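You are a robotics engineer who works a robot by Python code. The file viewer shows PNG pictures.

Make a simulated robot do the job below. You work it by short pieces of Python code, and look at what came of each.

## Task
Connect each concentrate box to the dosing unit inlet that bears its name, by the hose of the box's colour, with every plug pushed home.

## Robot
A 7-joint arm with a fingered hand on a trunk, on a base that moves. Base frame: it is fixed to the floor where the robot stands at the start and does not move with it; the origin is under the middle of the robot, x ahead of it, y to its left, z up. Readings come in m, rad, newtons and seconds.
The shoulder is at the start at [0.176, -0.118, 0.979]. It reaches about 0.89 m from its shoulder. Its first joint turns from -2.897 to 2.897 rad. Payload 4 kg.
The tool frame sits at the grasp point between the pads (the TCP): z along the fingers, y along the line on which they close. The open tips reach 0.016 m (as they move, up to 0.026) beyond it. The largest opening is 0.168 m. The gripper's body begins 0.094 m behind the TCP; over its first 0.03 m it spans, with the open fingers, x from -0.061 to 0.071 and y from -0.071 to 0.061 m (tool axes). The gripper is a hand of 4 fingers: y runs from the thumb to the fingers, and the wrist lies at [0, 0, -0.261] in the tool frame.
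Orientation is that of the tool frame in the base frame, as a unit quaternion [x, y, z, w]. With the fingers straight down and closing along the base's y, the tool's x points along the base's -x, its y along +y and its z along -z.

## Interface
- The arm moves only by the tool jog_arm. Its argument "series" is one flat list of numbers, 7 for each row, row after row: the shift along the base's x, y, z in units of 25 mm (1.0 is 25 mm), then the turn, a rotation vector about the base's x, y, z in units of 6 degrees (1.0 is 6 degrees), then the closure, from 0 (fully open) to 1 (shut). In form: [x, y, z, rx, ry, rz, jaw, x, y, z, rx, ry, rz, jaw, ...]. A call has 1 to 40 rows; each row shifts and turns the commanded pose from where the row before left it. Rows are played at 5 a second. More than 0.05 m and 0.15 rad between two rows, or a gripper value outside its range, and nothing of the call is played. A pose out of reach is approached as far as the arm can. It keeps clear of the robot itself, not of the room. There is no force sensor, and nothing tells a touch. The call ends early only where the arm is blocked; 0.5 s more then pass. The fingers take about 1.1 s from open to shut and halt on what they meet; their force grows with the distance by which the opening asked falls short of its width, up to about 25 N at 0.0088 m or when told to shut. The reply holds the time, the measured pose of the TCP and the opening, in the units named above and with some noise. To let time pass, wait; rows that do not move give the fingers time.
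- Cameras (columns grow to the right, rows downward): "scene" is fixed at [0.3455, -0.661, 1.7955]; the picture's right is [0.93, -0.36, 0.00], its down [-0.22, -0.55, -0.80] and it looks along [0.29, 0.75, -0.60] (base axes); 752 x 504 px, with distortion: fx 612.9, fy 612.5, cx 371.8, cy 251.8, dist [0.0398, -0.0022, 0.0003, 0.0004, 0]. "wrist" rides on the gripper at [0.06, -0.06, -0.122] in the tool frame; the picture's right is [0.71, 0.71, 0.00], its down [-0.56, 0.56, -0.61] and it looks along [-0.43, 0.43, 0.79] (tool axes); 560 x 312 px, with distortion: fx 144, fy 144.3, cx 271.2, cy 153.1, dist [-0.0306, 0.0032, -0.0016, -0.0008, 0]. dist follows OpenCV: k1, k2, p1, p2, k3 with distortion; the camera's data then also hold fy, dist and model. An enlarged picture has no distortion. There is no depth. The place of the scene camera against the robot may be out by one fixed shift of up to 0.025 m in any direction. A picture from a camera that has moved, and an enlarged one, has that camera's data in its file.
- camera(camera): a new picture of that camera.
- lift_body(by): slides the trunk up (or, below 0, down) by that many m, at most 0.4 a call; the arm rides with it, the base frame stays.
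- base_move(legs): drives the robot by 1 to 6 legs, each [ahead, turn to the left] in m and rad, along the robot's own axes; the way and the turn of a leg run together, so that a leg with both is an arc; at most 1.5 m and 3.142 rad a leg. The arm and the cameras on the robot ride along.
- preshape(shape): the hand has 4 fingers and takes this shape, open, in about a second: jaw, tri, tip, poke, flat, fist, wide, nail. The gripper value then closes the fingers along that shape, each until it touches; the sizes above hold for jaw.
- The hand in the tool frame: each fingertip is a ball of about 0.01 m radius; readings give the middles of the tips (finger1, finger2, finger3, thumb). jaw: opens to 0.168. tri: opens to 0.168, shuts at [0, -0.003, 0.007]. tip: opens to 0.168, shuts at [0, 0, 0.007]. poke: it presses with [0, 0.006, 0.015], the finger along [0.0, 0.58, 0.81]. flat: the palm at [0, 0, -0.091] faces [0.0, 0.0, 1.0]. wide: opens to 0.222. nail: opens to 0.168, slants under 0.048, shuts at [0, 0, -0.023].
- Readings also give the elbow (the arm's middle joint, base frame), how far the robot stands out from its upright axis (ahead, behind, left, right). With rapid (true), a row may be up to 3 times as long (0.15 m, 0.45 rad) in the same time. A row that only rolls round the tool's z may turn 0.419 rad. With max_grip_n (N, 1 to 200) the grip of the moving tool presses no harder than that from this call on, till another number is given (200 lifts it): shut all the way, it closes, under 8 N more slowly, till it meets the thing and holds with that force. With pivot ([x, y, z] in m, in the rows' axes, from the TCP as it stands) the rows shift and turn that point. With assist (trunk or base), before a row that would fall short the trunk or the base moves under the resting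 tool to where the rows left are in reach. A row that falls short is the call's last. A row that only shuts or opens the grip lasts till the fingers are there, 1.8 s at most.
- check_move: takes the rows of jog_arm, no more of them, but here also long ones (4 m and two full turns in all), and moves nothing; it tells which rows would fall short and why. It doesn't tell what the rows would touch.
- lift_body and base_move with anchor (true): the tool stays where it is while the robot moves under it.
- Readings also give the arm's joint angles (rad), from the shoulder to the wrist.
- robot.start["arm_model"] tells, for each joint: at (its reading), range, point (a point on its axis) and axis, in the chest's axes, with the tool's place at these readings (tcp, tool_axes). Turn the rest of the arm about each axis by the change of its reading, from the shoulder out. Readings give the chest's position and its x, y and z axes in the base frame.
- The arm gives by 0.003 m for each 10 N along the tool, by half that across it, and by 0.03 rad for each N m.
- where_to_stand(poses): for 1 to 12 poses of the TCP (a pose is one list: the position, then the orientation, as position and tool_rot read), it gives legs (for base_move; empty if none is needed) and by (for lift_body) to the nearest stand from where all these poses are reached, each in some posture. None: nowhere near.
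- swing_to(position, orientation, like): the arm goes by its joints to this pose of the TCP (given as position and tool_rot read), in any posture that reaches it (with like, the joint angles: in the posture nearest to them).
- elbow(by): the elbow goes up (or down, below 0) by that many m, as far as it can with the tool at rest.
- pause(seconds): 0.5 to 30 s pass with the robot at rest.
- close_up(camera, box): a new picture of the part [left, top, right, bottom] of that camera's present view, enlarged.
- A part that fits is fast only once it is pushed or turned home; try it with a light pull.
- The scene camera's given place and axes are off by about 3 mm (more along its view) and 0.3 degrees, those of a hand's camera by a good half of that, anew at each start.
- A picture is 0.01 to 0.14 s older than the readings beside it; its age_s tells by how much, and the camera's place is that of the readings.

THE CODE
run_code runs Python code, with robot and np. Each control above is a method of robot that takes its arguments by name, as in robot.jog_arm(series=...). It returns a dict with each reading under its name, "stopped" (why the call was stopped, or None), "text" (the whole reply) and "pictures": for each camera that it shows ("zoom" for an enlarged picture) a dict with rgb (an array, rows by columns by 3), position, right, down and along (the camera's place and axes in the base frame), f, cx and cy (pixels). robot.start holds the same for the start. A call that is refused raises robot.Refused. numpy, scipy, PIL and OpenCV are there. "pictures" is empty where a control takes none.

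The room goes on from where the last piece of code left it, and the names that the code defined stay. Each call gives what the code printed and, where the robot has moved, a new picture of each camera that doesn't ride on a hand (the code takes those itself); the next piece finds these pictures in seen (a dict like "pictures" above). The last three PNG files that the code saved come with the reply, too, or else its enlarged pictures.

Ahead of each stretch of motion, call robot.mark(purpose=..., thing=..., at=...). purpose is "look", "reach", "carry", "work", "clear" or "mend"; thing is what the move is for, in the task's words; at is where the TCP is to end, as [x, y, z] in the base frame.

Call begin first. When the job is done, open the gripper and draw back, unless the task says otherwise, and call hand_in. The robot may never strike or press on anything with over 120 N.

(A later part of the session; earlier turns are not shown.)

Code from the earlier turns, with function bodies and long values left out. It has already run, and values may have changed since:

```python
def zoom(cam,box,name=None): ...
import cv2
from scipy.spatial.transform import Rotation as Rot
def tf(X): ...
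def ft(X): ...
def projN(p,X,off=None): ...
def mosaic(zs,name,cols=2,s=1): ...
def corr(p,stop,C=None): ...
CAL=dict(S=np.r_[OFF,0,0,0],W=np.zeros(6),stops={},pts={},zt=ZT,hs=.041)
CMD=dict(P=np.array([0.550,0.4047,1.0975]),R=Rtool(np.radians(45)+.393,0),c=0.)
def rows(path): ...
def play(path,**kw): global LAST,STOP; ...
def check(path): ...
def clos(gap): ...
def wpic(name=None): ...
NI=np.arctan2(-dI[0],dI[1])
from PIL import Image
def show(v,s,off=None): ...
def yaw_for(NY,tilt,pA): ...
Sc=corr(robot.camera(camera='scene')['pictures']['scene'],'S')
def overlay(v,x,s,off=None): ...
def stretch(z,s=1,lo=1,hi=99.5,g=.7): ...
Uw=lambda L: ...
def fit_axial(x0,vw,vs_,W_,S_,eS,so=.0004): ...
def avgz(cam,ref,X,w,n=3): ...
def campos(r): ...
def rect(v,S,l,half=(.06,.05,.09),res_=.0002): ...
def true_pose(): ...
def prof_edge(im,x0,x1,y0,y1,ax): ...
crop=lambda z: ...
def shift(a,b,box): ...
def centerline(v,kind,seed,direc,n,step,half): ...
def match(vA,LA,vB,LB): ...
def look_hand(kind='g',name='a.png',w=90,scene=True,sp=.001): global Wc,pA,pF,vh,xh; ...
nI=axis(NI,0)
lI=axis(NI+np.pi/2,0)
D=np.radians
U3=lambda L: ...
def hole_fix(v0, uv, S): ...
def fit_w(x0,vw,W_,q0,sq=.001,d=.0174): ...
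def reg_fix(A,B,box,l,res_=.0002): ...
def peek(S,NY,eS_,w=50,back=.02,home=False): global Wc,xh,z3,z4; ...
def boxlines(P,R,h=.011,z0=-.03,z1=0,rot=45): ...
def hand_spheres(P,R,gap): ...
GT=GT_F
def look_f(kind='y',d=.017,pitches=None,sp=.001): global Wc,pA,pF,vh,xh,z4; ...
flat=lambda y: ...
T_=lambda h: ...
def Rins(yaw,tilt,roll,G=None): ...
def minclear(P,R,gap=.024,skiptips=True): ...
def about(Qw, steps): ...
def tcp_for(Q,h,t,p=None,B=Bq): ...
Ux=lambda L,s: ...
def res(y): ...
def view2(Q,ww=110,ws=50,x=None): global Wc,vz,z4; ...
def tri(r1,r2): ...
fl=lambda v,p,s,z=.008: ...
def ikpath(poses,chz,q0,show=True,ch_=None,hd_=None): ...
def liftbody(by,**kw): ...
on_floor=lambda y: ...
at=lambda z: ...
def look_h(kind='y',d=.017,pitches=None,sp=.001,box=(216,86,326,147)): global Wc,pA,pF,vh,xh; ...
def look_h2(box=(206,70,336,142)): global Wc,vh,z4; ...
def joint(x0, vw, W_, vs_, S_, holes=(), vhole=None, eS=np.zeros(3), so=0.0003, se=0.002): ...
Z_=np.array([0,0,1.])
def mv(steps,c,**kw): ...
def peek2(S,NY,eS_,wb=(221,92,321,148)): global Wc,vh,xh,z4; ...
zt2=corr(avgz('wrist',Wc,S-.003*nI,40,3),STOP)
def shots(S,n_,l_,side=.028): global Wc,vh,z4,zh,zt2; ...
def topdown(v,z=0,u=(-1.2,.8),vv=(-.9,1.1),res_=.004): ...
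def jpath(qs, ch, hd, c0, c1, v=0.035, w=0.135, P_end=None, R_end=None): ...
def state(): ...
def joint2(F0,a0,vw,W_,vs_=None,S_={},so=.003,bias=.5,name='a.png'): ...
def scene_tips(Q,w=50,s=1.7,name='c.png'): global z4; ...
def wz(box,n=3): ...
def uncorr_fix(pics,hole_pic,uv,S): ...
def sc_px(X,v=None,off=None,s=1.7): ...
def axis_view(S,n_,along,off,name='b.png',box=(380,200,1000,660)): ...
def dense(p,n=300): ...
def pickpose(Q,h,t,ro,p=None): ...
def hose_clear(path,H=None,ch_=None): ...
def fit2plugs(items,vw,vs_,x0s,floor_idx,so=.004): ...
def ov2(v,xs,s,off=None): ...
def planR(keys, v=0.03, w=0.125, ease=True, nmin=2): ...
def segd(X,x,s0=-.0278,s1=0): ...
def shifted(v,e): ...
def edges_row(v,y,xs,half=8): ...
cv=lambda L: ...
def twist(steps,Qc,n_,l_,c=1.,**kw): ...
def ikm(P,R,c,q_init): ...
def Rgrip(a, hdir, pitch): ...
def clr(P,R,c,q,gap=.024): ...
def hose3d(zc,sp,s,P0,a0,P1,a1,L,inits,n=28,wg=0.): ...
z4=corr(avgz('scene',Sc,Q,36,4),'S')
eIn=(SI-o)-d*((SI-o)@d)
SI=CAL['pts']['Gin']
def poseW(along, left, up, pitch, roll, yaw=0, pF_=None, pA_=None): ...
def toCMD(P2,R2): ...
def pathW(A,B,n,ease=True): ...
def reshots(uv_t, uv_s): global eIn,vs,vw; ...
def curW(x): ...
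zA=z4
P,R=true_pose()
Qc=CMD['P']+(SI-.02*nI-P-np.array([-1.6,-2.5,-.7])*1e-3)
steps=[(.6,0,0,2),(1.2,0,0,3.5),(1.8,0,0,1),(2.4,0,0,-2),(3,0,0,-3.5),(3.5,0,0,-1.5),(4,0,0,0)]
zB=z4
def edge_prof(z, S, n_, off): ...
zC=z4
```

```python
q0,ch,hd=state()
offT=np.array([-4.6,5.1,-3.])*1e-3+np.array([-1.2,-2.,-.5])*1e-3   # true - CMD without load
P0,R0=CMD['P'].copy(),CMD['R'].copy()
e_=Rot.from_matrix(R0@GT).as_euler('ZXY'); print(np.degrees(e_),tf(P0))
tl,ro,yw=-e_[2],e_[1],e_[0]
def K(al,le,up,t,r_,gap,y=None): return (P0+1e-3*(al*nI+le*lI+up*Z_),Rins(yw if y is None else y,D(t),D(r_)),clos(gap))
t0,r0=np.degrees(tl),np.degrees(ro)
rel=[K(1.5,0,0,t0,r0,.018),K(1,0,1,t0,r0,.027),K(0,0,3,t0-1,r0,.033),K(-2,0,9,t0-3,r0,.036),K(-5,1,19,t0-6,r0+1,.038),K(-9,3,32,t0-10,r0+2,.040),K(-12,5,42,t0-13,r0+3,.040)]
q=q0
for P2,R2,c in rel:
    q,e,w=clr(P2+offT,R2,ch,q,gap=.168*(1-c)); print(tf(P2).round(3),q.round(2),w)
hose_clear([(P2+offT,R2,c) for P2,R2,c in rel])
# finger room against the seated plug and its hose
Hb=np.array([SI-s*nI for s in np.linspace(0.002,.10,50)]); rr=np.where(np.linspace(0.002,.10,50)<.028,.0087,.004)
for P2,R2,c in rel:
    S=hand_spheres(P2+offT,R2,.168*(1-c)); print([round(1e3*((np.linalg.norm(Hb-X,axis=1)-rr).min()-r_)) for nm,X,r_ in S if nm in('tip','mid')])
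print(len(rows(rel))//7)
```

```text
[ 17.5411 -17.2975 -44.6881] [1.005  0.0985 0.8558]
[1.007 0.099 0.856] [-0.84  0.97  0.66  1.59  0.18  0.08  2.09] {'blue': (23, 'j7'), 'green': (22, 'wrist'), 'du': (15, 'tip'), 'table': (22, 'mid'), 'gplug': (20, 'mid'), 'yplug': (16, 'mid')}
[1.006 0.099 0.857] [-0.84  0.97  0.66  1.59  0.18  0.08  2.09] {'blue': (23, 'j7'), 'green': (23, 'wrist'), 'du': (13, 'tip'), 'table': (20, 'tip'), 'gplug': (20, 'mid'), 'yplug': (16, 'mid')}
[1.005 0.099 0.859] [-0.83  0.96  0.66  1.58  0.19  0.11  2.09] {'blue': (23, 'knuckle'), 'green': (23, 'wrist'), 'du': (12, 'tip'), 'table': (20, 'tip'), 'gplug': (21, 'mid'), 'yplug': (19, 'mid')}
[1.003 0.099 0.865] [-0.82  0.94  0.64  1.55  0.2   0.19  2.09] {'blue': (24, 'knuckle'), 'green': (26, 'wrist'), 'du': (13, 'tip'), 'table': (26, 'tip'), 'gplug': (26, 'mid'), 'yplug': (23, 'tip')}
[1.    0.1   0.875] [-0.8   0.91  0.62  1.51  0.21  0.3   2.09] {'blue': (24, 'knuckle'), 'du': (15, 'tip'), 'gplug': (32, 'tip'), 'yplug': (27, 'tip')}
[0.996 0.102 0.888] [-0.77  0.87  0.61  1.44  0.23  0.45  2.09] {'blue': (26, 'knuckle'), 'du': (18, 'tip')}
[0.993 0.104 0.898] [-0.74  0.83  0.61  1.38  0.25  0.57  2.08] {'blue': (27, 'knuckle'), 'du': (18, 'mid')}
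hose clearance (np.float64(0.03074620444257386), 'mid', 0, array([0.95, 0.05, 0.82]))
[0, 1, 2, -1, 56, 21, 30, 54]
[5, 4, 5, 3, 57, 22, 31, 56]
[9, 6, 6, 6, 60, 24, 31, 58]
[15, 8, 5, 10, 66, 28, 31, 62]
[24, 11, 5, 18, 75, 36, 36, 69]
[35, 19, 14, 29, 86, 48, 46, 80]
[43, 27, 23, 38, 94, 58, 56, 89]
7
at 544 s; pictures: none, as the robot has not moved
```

```python
robot.mark(purpose='clear',thing='second blue plug in the GLASS inlet',at=[float(v) for v in rel[-1][0]])
r=play(rel); shots(SI,nI,lI)
axis_view(SI,nI,15,eIn,'b.png',box=(380,150,1000,640))
print(edge_prof(z4,SI,nI,eIn))
v=wz((176,62,366,192),2); Image.fromarray(stretch(v,2.4,g=.7)).save('a.png')
```

```text
stop 182 t 545.7 stopped None pos [0.8758 0.4766 0.8959] err mm [-4.5  5.5 -1.9] rot err [ 0.0007  0.0056 -0.0006] gap 0.0392
  q [-0.726, 0.81, 0.609, 1.368, 0.253, 0.586, 2.086] chest [0.1631, 0.1949, 0.9964] tips [[0.0296, 0.0003, 0.0073], [0.0, 0.0299, 0.0063], [-0.0295, -0.0001, 0.0071], [0.0002, -0.029, 0.0069]]
[8.5  7.46 6.56 5.21]
at 546 s; pictures: scene, c.png, b.png, a.png
```

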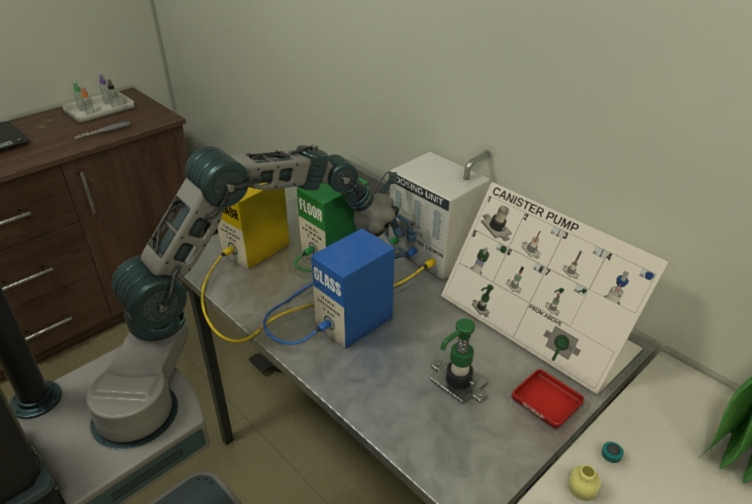

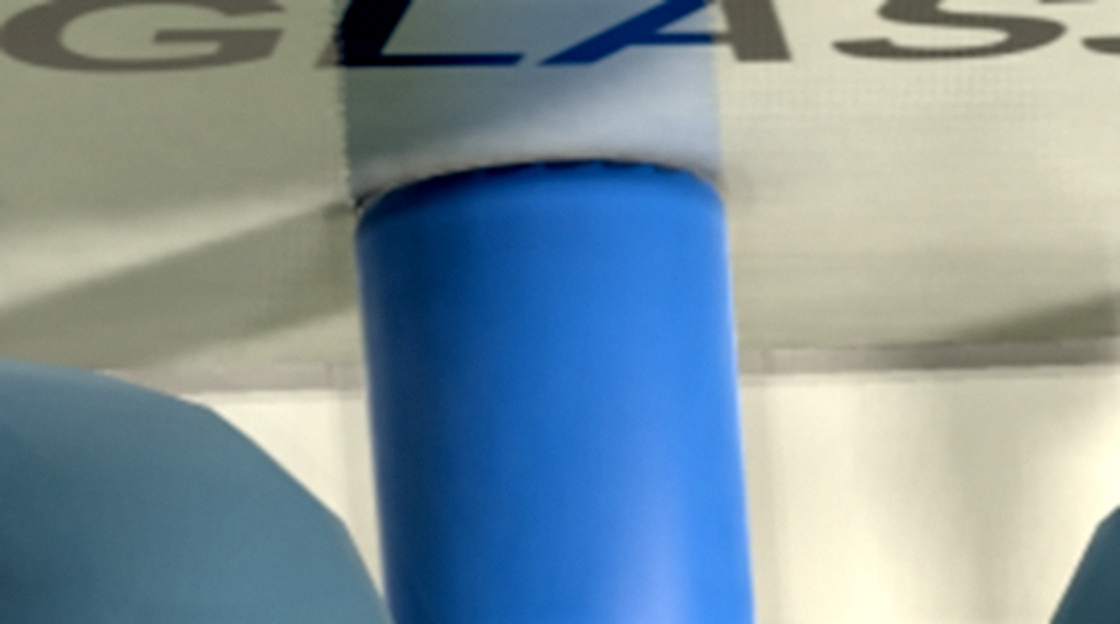

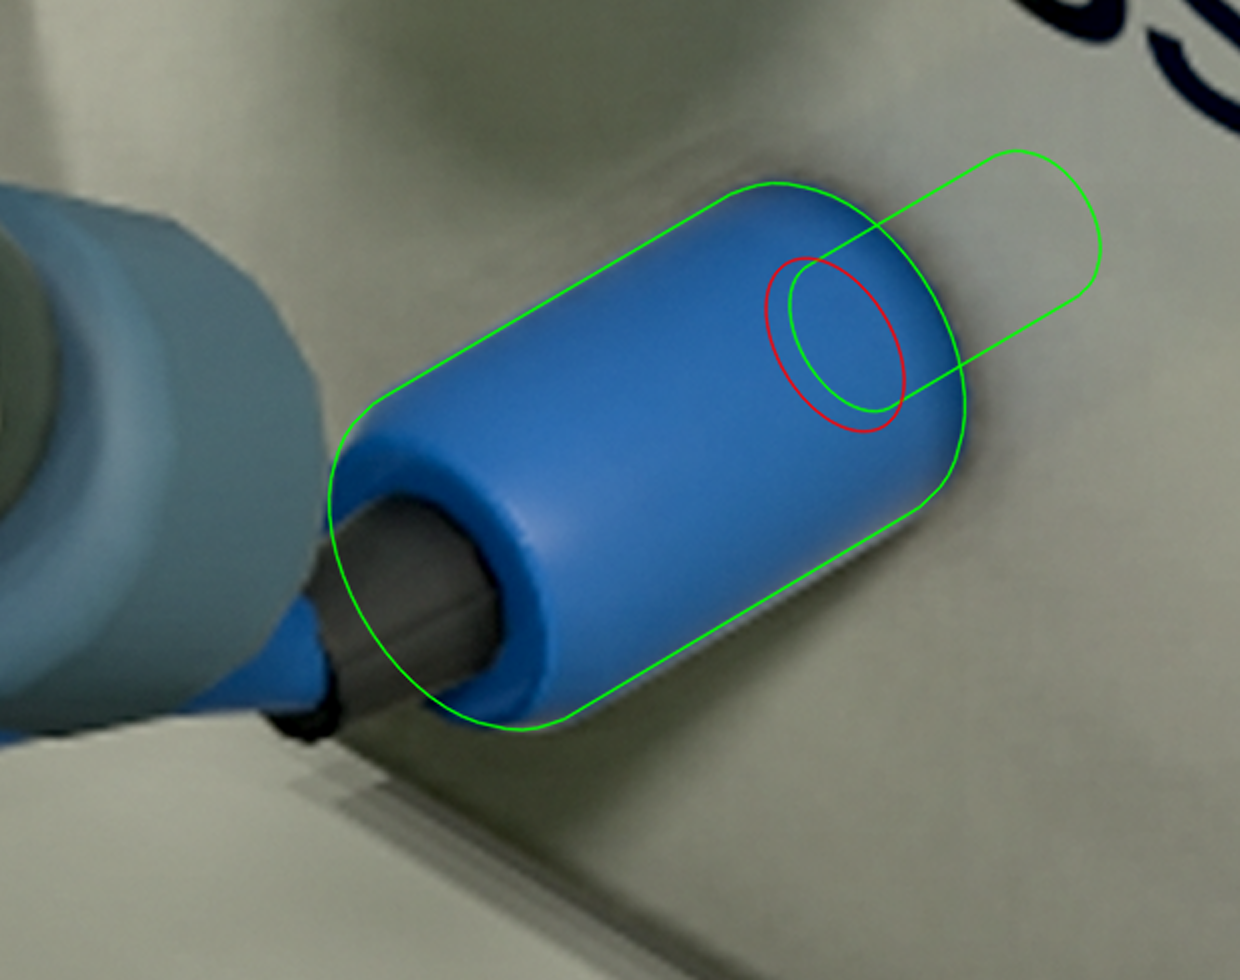

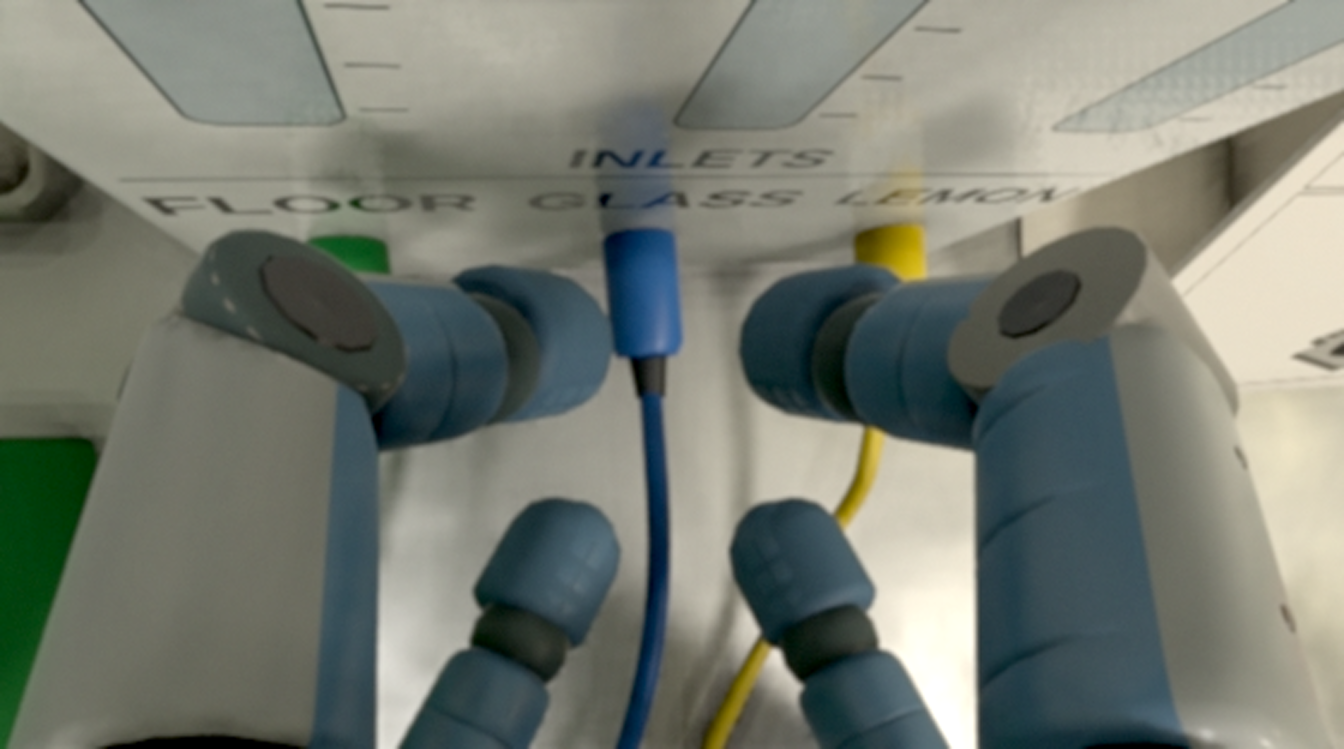

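```python
q0,ch,hd=state()
keys=[(ft([.980,.108,.932]),Rins(yw+D(1),D(24),D(-13)),clos(.040)),
      (ft([.952,.128,.995]),Rins(NI,D(16),D(-9)),clos(.044)),
      (ft([.895,.158,1.06]),Rins(NI,D(12),D(-4)),clos(.08)),
      (ft([.79,.175,1.11]),Rins(NI,D(12),0),0.)]
out=planR(keys,v=.026,w=.1); q=q0
for P2,R2,c in out:
    q,e,w=clr(P2+offT,R2,ch,q,gap=.168*(1-c)); print(tf(P2).round(3),round(c,2),q.round(2),np.round(e,4),w)
check(out)
```

```text
[0.989 0.105 0.91 ] 0.76 [-0.71  0.79  0.59  1.34  0.27  0.67  2.06] 0.0 {'blue': (27, 'knuckle'), 'du': (21, 'mid')}
[0.979 0.108 0.933] 0.76 [-0.65  0.7   0.59  1.22  0.34  0.88  2.01] 0.0 {'blue': (30, 'knuckle'), 'du': (26, 'mid')}
[0.97  0.114 0.956] 0.76 [-0.61  0.65  0.57  1.15  0.37  1.02  1.97] 0.0 {'du': (34, 'mid')}
[0.961 0.122 0.979] 0.75 [-0.57  0.58  0.57  1.06  0.44  1.16  1.9 ] 0.0 {'blue': (31, 'mid')}
[0.949 0.13  1.   ] 0.73 [-0.49  0.46  0.56  0.98  0.59  1.29  1.79] 0.0 {'blue': (26, 'mid')}
[0.935 0.138 1.02 ] 0.69 [-0.29  0.14  0.52  0.95  0.87  1.36  1.62] 0.0003 {'blue': (31, 'mid')}
[0.919 0.147 1.038] 0.63 [-0.28  0.12  0.45  1.    0.86  1.4   1.64] 0.4364 {'blue': (32, 'tip')}
[0.902 0.155 1.055] 0.55 [-0.34  0.21  0.37  1.06  0.74  1.44  1.73] 0.7904 {'blue': (34, 'tip')}
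[0.882 0.163 1.069] 0.47 [-0.83  1.    0.57  0.69 -0.22  1.67  2.4 ] 0.0001 {}
[0.861 0.168 1.082] 0.37 [-0.86  1.02  0.47  0.79 -0.1   1.66  2.29] 0.0 {}
[0.838 0.171 1.093] 0.25 [-0.9   1.06  0.4   0.86  0.04  1.67  2.16] 0.0 {}
[0.814 0.174 1.103] 0.13 [-0.95  1.11  0.34  0.91  0.17  1.68  2.03] 0.0 {}
[0.797 0.175 1.108] 0.04 [-0.99  1.16  0.31  0.94  0.25  1.69  1.96] 0.0 {}
[0.79  0.175 1.11 ] 0.0 [-1.01  1.18  0.29  0.95  0.28  1.69  1.92] 0.0 {}
14 rows: would fall short: row 7, 8 (row 7: the arm can't take that pose from this posture; short by 0.025 m and 0.035 rad; another posture of the arm reaches the last pose; with assist the robot looks for a place from which the rows are in reach)
fingertips at the last pose, as now bent (base frame): [[0.689, 0.455, 1.105], [0.651, 0.439, 1.097], [0.635, 0.478, 1.097], [0.673, 0.493, 1.105]]
at 546 s; pictures: scene
```

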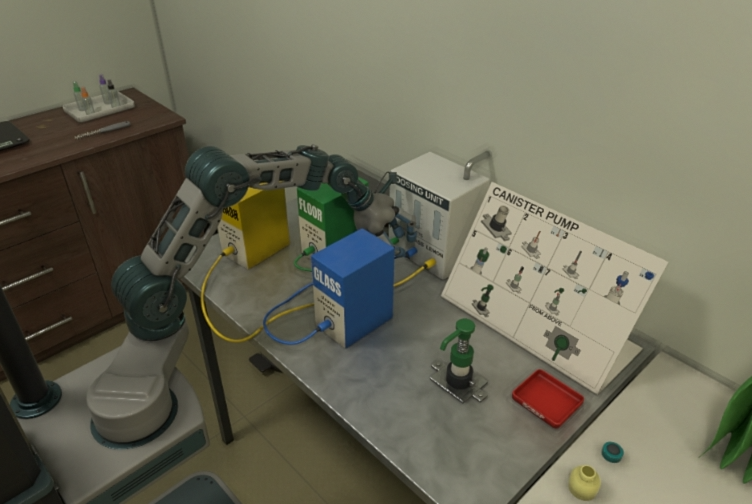

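```python
keys=[(ft([.981,.110,.932]),Rins(yw+D(1),D(26),D(-14)),clos(.040)),
      (ft([.952,.137,.995]),Rins(NI,D(22),D(-10)),clos(.044)),
      (ft([.885,.165,1.055]),Rins(NI,D(22),D(-4)),clos(.075)),
      (ft([.78,.175,1.11]),Rins(NI,D(22),0),0.)]
out=planR(keys,v=.026,w=.1); q=q0
for P2,R2,c in out:
    q,e,w=clr(P2+offT,R2,ch,q,gap=.168*(1-c)); print(tf(P2).round(3),round(c,2),q.round(2),np.round(e,4),w)
check(out)
```

```text
[0.989 0.105 0.909] 0.76 [-0.72  0.8   0.59  1.35  0.27  0.65  2.07] 0.0 {'blue': (27, 'knuckle'), 'du': (21, 'mid')}
[0.981 0.11  0.931] 0.76 [-0.68  0.73  0.58  1.27  0.33  0.81  2.02] 0.0 {'blue': (28, 'knuckle'), 'du': (26, 'mid')}
[0.973 0.117 0.953] 0.76 [-0.67  0.72  0.54  1.24  0.33  0.9   2.  ] 0.0 {'du': (34, 'mid')}
[0.965 0.127 0.973] 0.75 [-0.66  0.7   0.51  1.2   0.33  0.99  1.99] 0.0 {'blue': (33, 'mid')}
[0.954 0.136 0.993] 0.74 [-0.65  0.68  0.47  1.18  0.33  1.07  1.97] 0.0 {'blue': (24, 'mid'), 'green': (34, 'mid')}
[0.939 0.143 1.011] 0.72 [-0.66  0.7   0.41  1.2   0.29  1.12  2.  ] 0.0 {'blue': (20, 'mid'), 'green': (28, 'mid')}
[0.922 0.15  1.026] 0.67 [-0.68  0.73  0.35  1.24  0.24  1.15  2.04] 0.0 {'blue': (28, 'mid'), 'green': (29, 'mid')}
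[0.904 0.157 1.041] 0.62 [-0.69  0.76  0.28  1.28  0.18  1.19  2.1 ] 0.0 {'blue': (30, 'tip')}
[0.886 0.165 1.055] 0.56 [-0.69  0.78  0.21  1.33  0.1   1.22  2.16] 0.0 {'green': (30, 'tip')}
[0.866 0.171 1.068] 0.48 [-0.7   0.79  0.14  1.37  0.06  1.25  2.2 ] 0.0 {}
[0.846 0.174 1.08 ] 0.38 [-0.69  0.81  0.06  1.42 -0.01  1.28  2.25] 0.0 {}
[0.824 0.176 1.091] 0.26 [-0.67  0.81 -0.02  1.47 -0.09  1.3   2.31] 0.0 {}
[0.802 0.176 1.101] 0.14 [-0.61  0.78 -0.12  1.54 -0.21  1.33  2.4 ] 0.0 {}
[0.787 0.175 1.107] 0.04 [-0.55  0.73 -0.19  1.58 -0.3   1.36  2.48] 0.0 {}
[0.78  0.175 1.11 ] 0.0 [-0.51  0.7  -0.22  1.6  -0.35  1.37  2.53] 0.0 {}
15 rows: every row is in reach
fingertips at the last pose, as now bent (base frame): [[0.679, 0.451, 1.109], [0.644, 0.436, 1.093], [0.628, 0.475, 1.093], [0.664, 0.489, 1.109]]
at 546 s; pictures: scene
```

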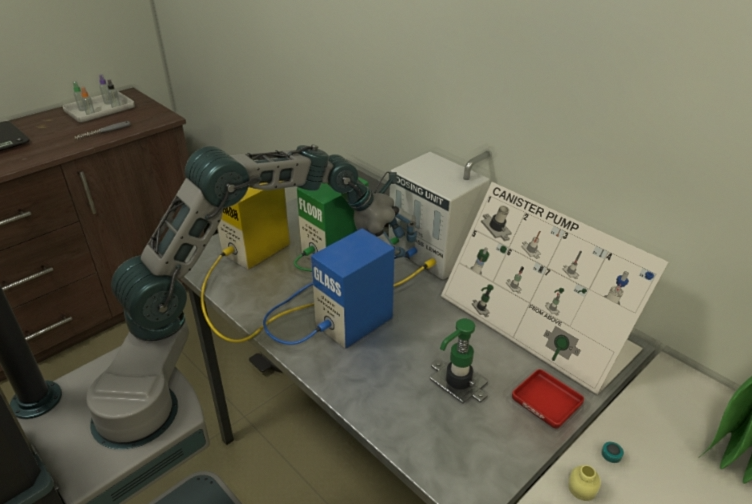

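```python
robot.mark(purpose='clear',thing='hand away from the hoses and the dosing unit',at=[float(v) for v in out[-1][0]])
r=play(out)
print(CAL['pts'].keys())
zs=[]
for k,w in (('Gin',90),):
    zs.append(stretch(avgz('scene',Sc,CAL['pts'][k]-.02*nI+[0,0,.01],w,3),1.7,g=.8))
Image.fromarray(zs[0]).save('a.png')
Wl=wpic(); Image.fromarray(cv2.resize(Wl['rgb'],None,fx=2.4,fy=2.4,interpolation=cv2.INTER_CUBIC)).save('b.png')
zz=zoom('scene',[170,140,470,341]); Image.fromarray(stretch(zz,1.7,g=.8)).save('c.png')
```

```text
stop 183 t 549.1 stopped None pos [0.6515 0.4601 1.1059] err mm [-4.6  3.4 -4.1] rot err [-0.0018  0.0012 -0.0058] gap 0.168
  q [-0.585, 0.806, -0.187, 1.576, -0.372, 1.361, 2.524] chest [0.1633, 0.1946, 0.9989] tips [[0.0924, -0.0005, 0.0065], [-0.0001, 0.093, 0.0074], [-0.0927, -0.0001, 0.0069], [0.0003, -0.0939, 0.0063]]
dict_keys(['Fbox', 'Fin', 'Gbox', 'Gin', 'Lbox', 'Lin', 'cBL', 'cBR', 'cDR', 'cFL', 'cFR', 'cLB', 'cLR', 'lF', 'lG', 'lL', 'pb1'])
at 549 s; pictures: scene, a.png, b.png, c.png
```

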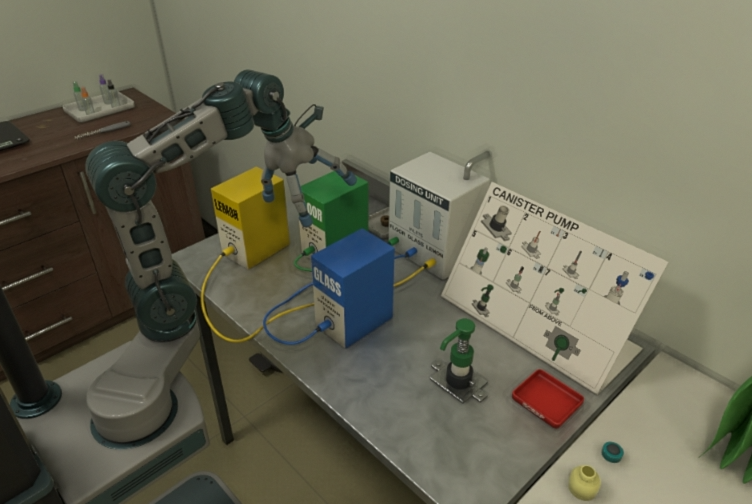

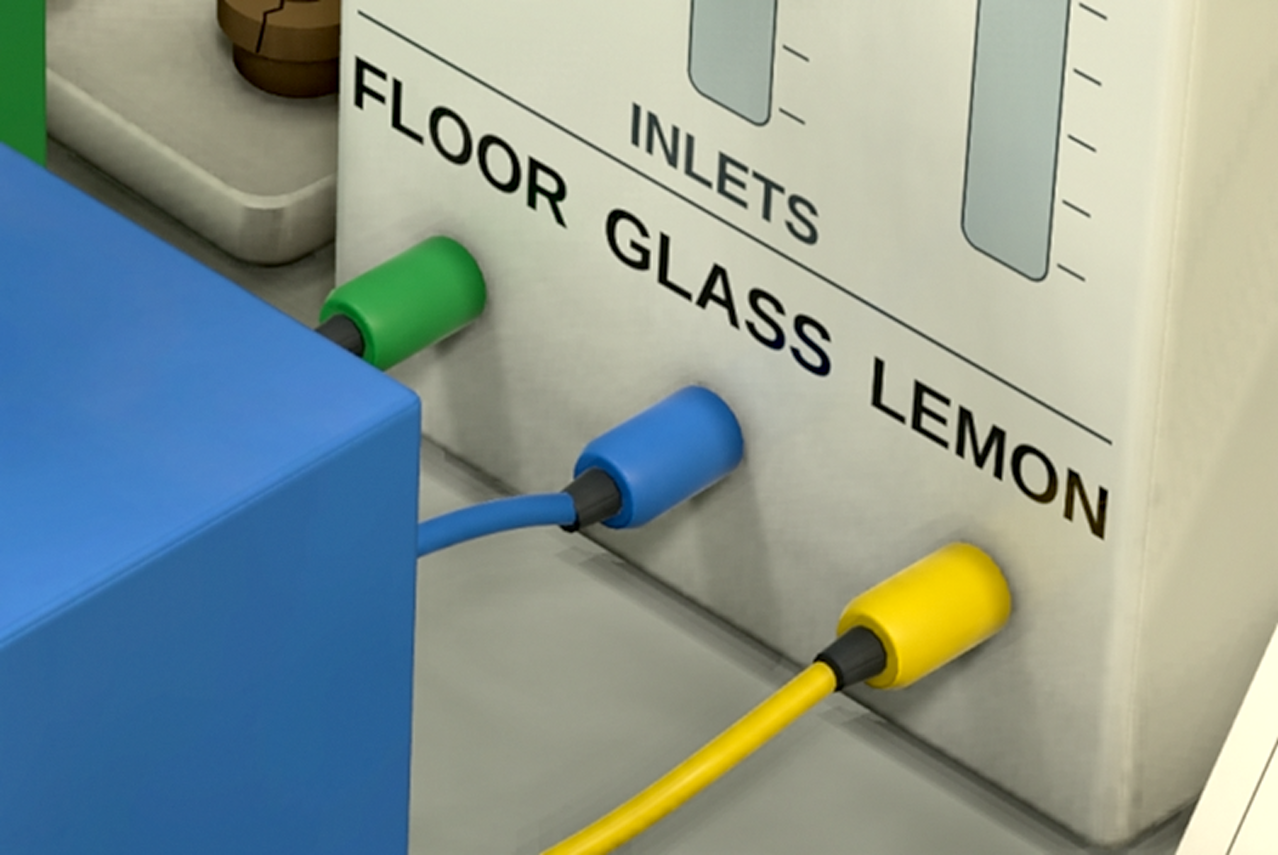

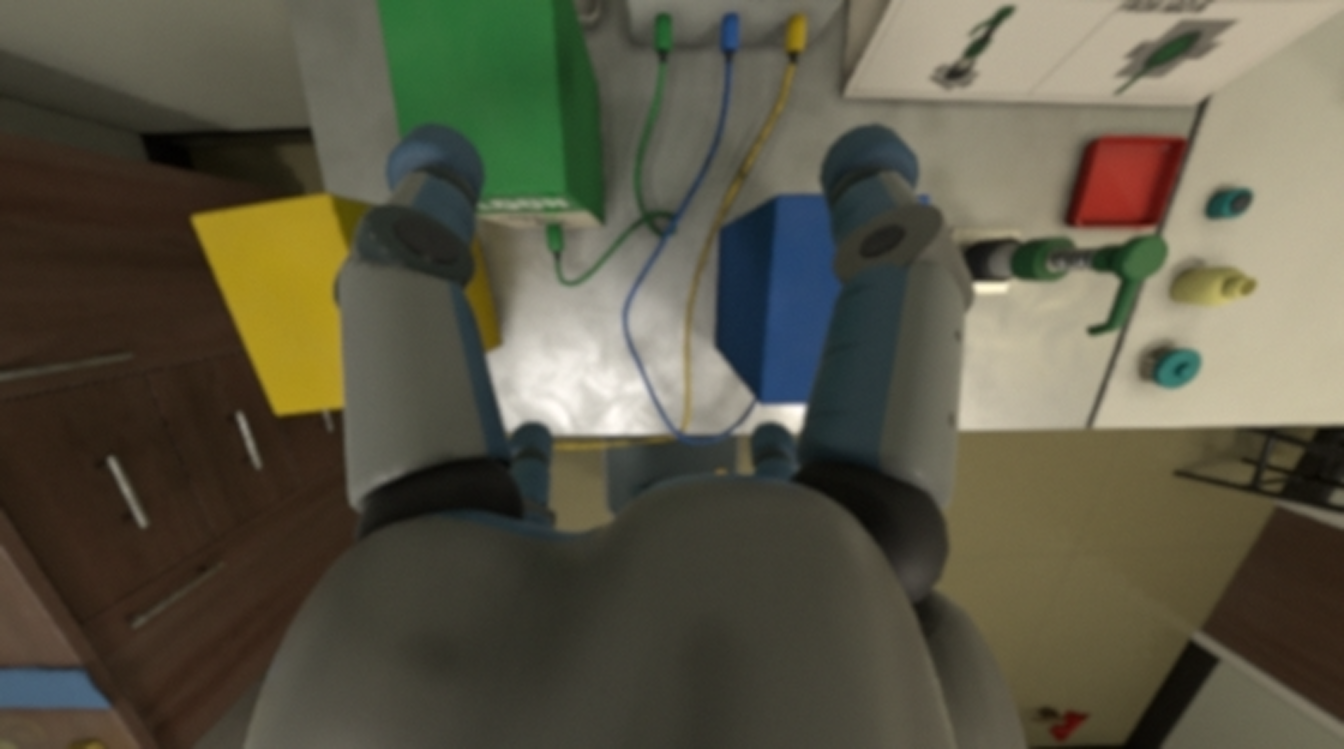

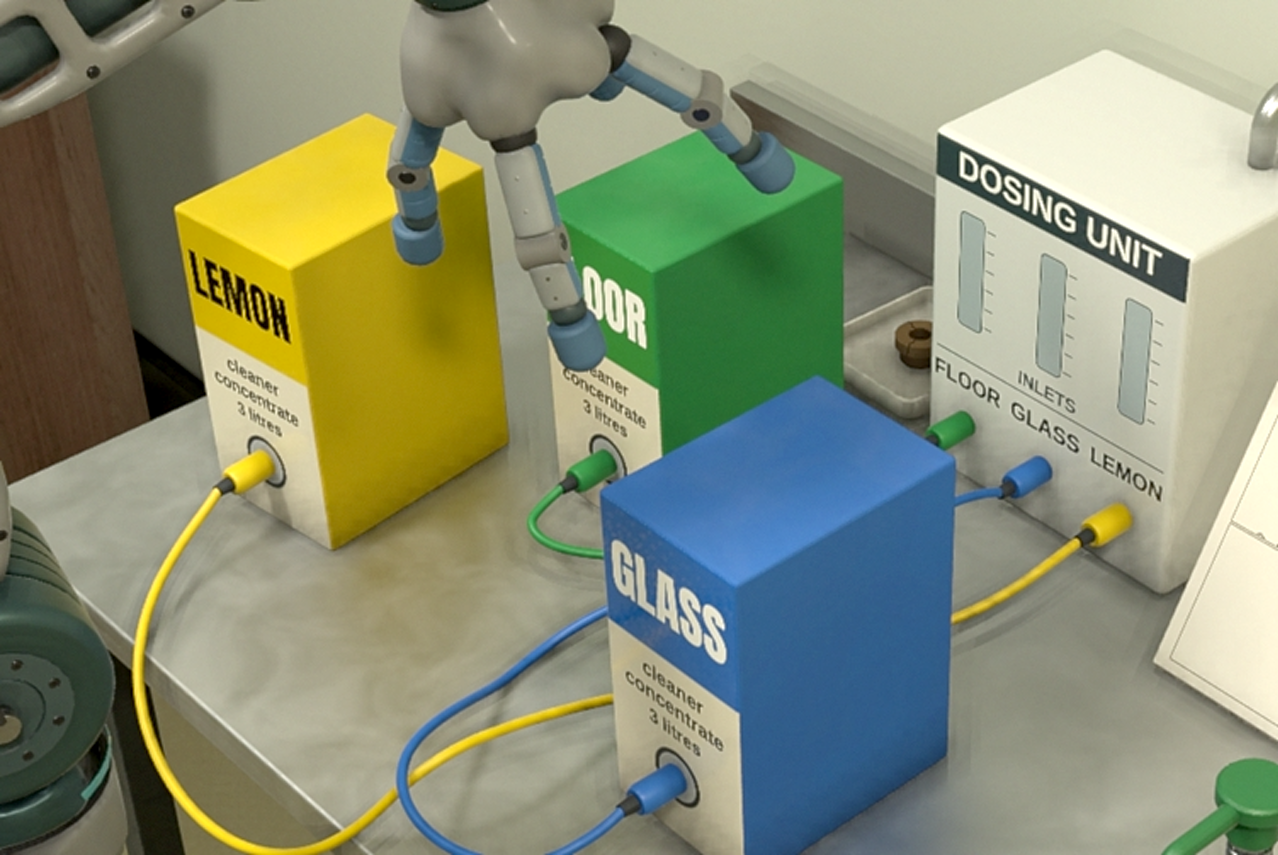

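```python
ims=[stretch(avgz('scene',Sc,X,30,3),.85,g=.8) for X in (CAL['pts']['Lbox']-.012*nI,CAL['pts']['Fbox']-.012*nI,CAL['pts']['Gbox']+.004*nI,SI-.012*nI)]
mosaic(ims,'a.png',2)
v=wz((200,0,380,200),2); Image.fromarray(stretch(v,2.2,g=.8)).save('b.png')
s0=np.asarray(robot.start['pictures']['scene']['rgb']); s1=np.asarray(robot.camera(camera='scene')['pictures']['scene']['rgb'])
mosaic([s0,s1],'c.png',1,1.4)
zc=corr(avgz('scene',Sc,SI-.022*nI,36,3),'S'); print(edge_prof(zc,SI,nI,eIn))
```

```text
[8.5  7.48 6.56 5.21]
at 549 s; pictures: a.png, b.png, c.png
```

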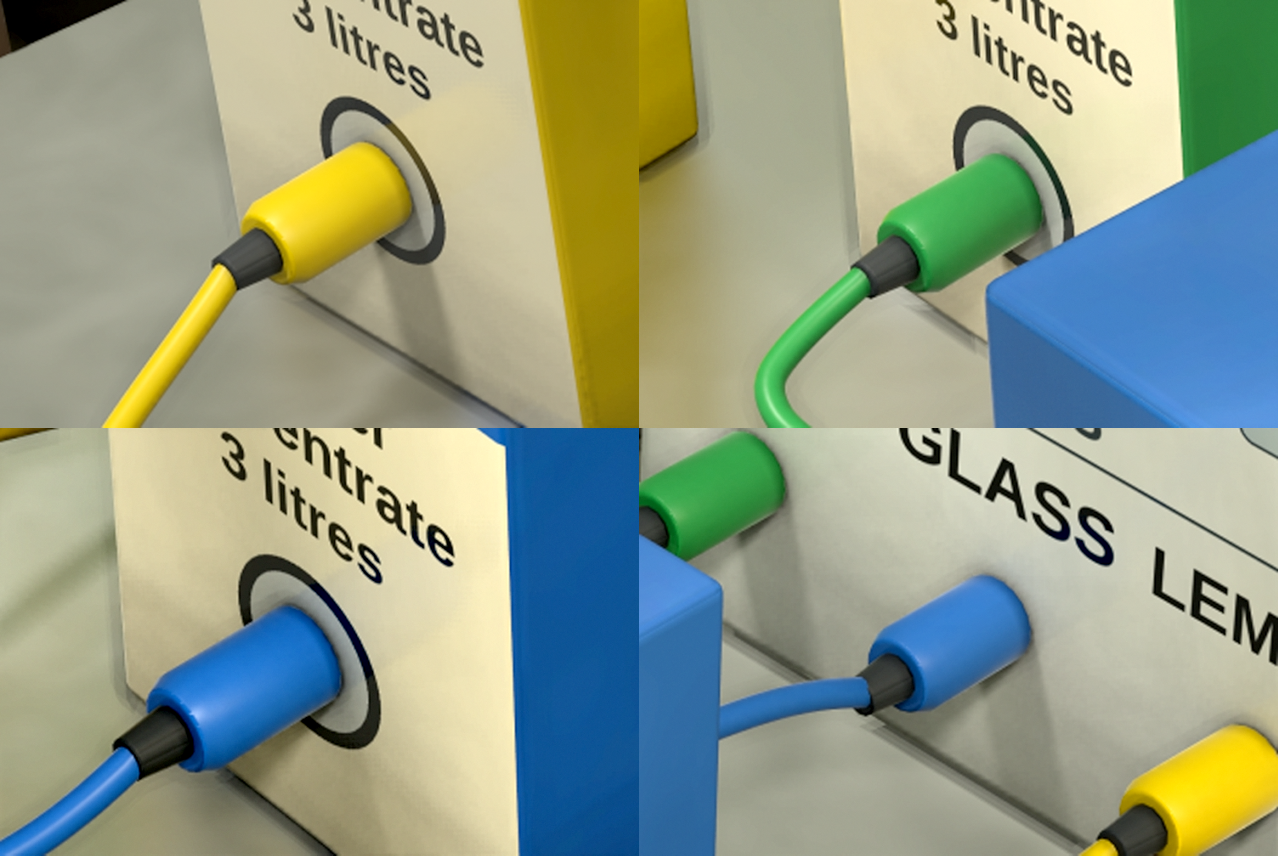

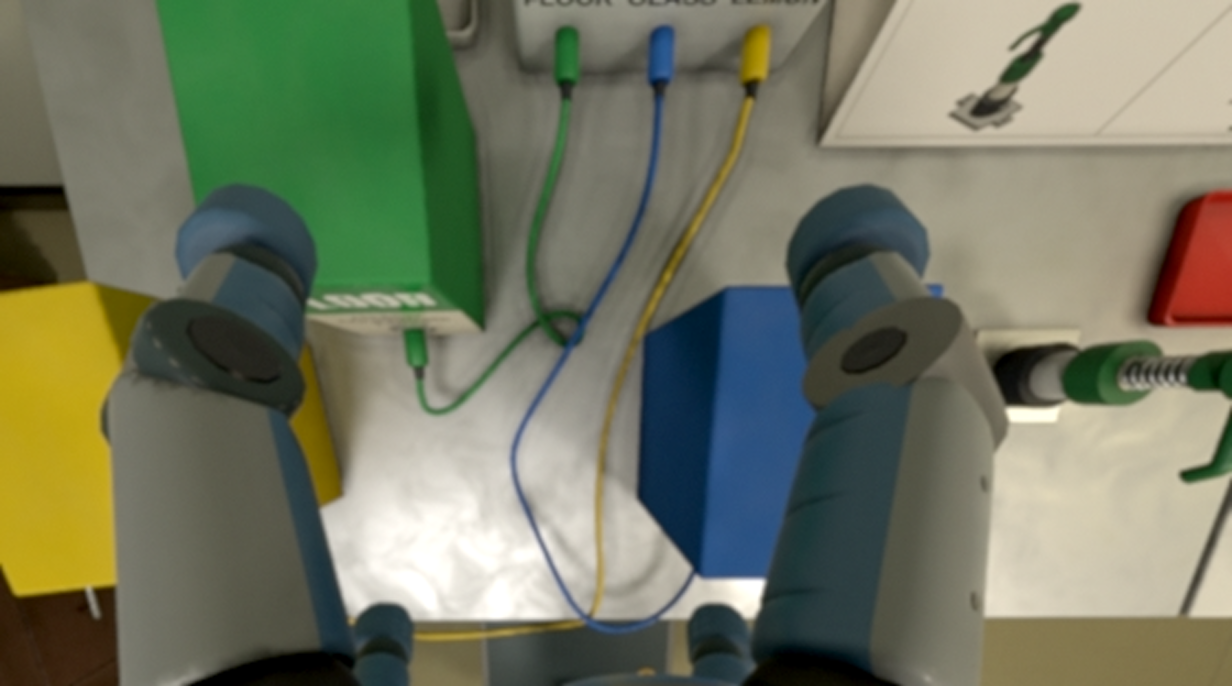

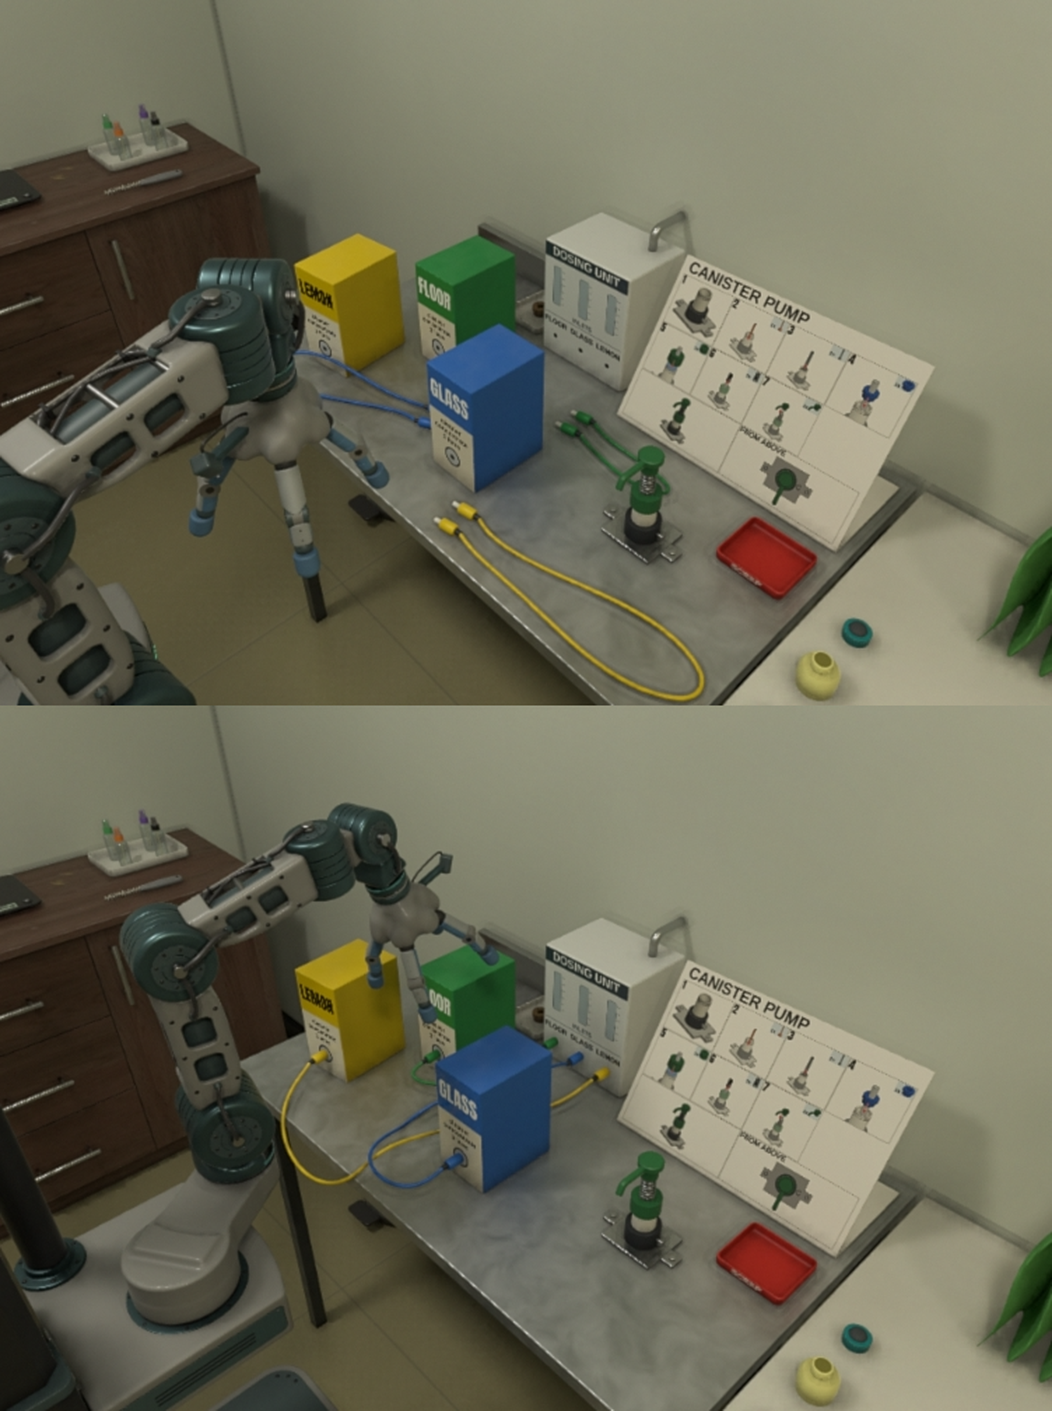

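Request:
hand_in()

```text
Handed in.
```

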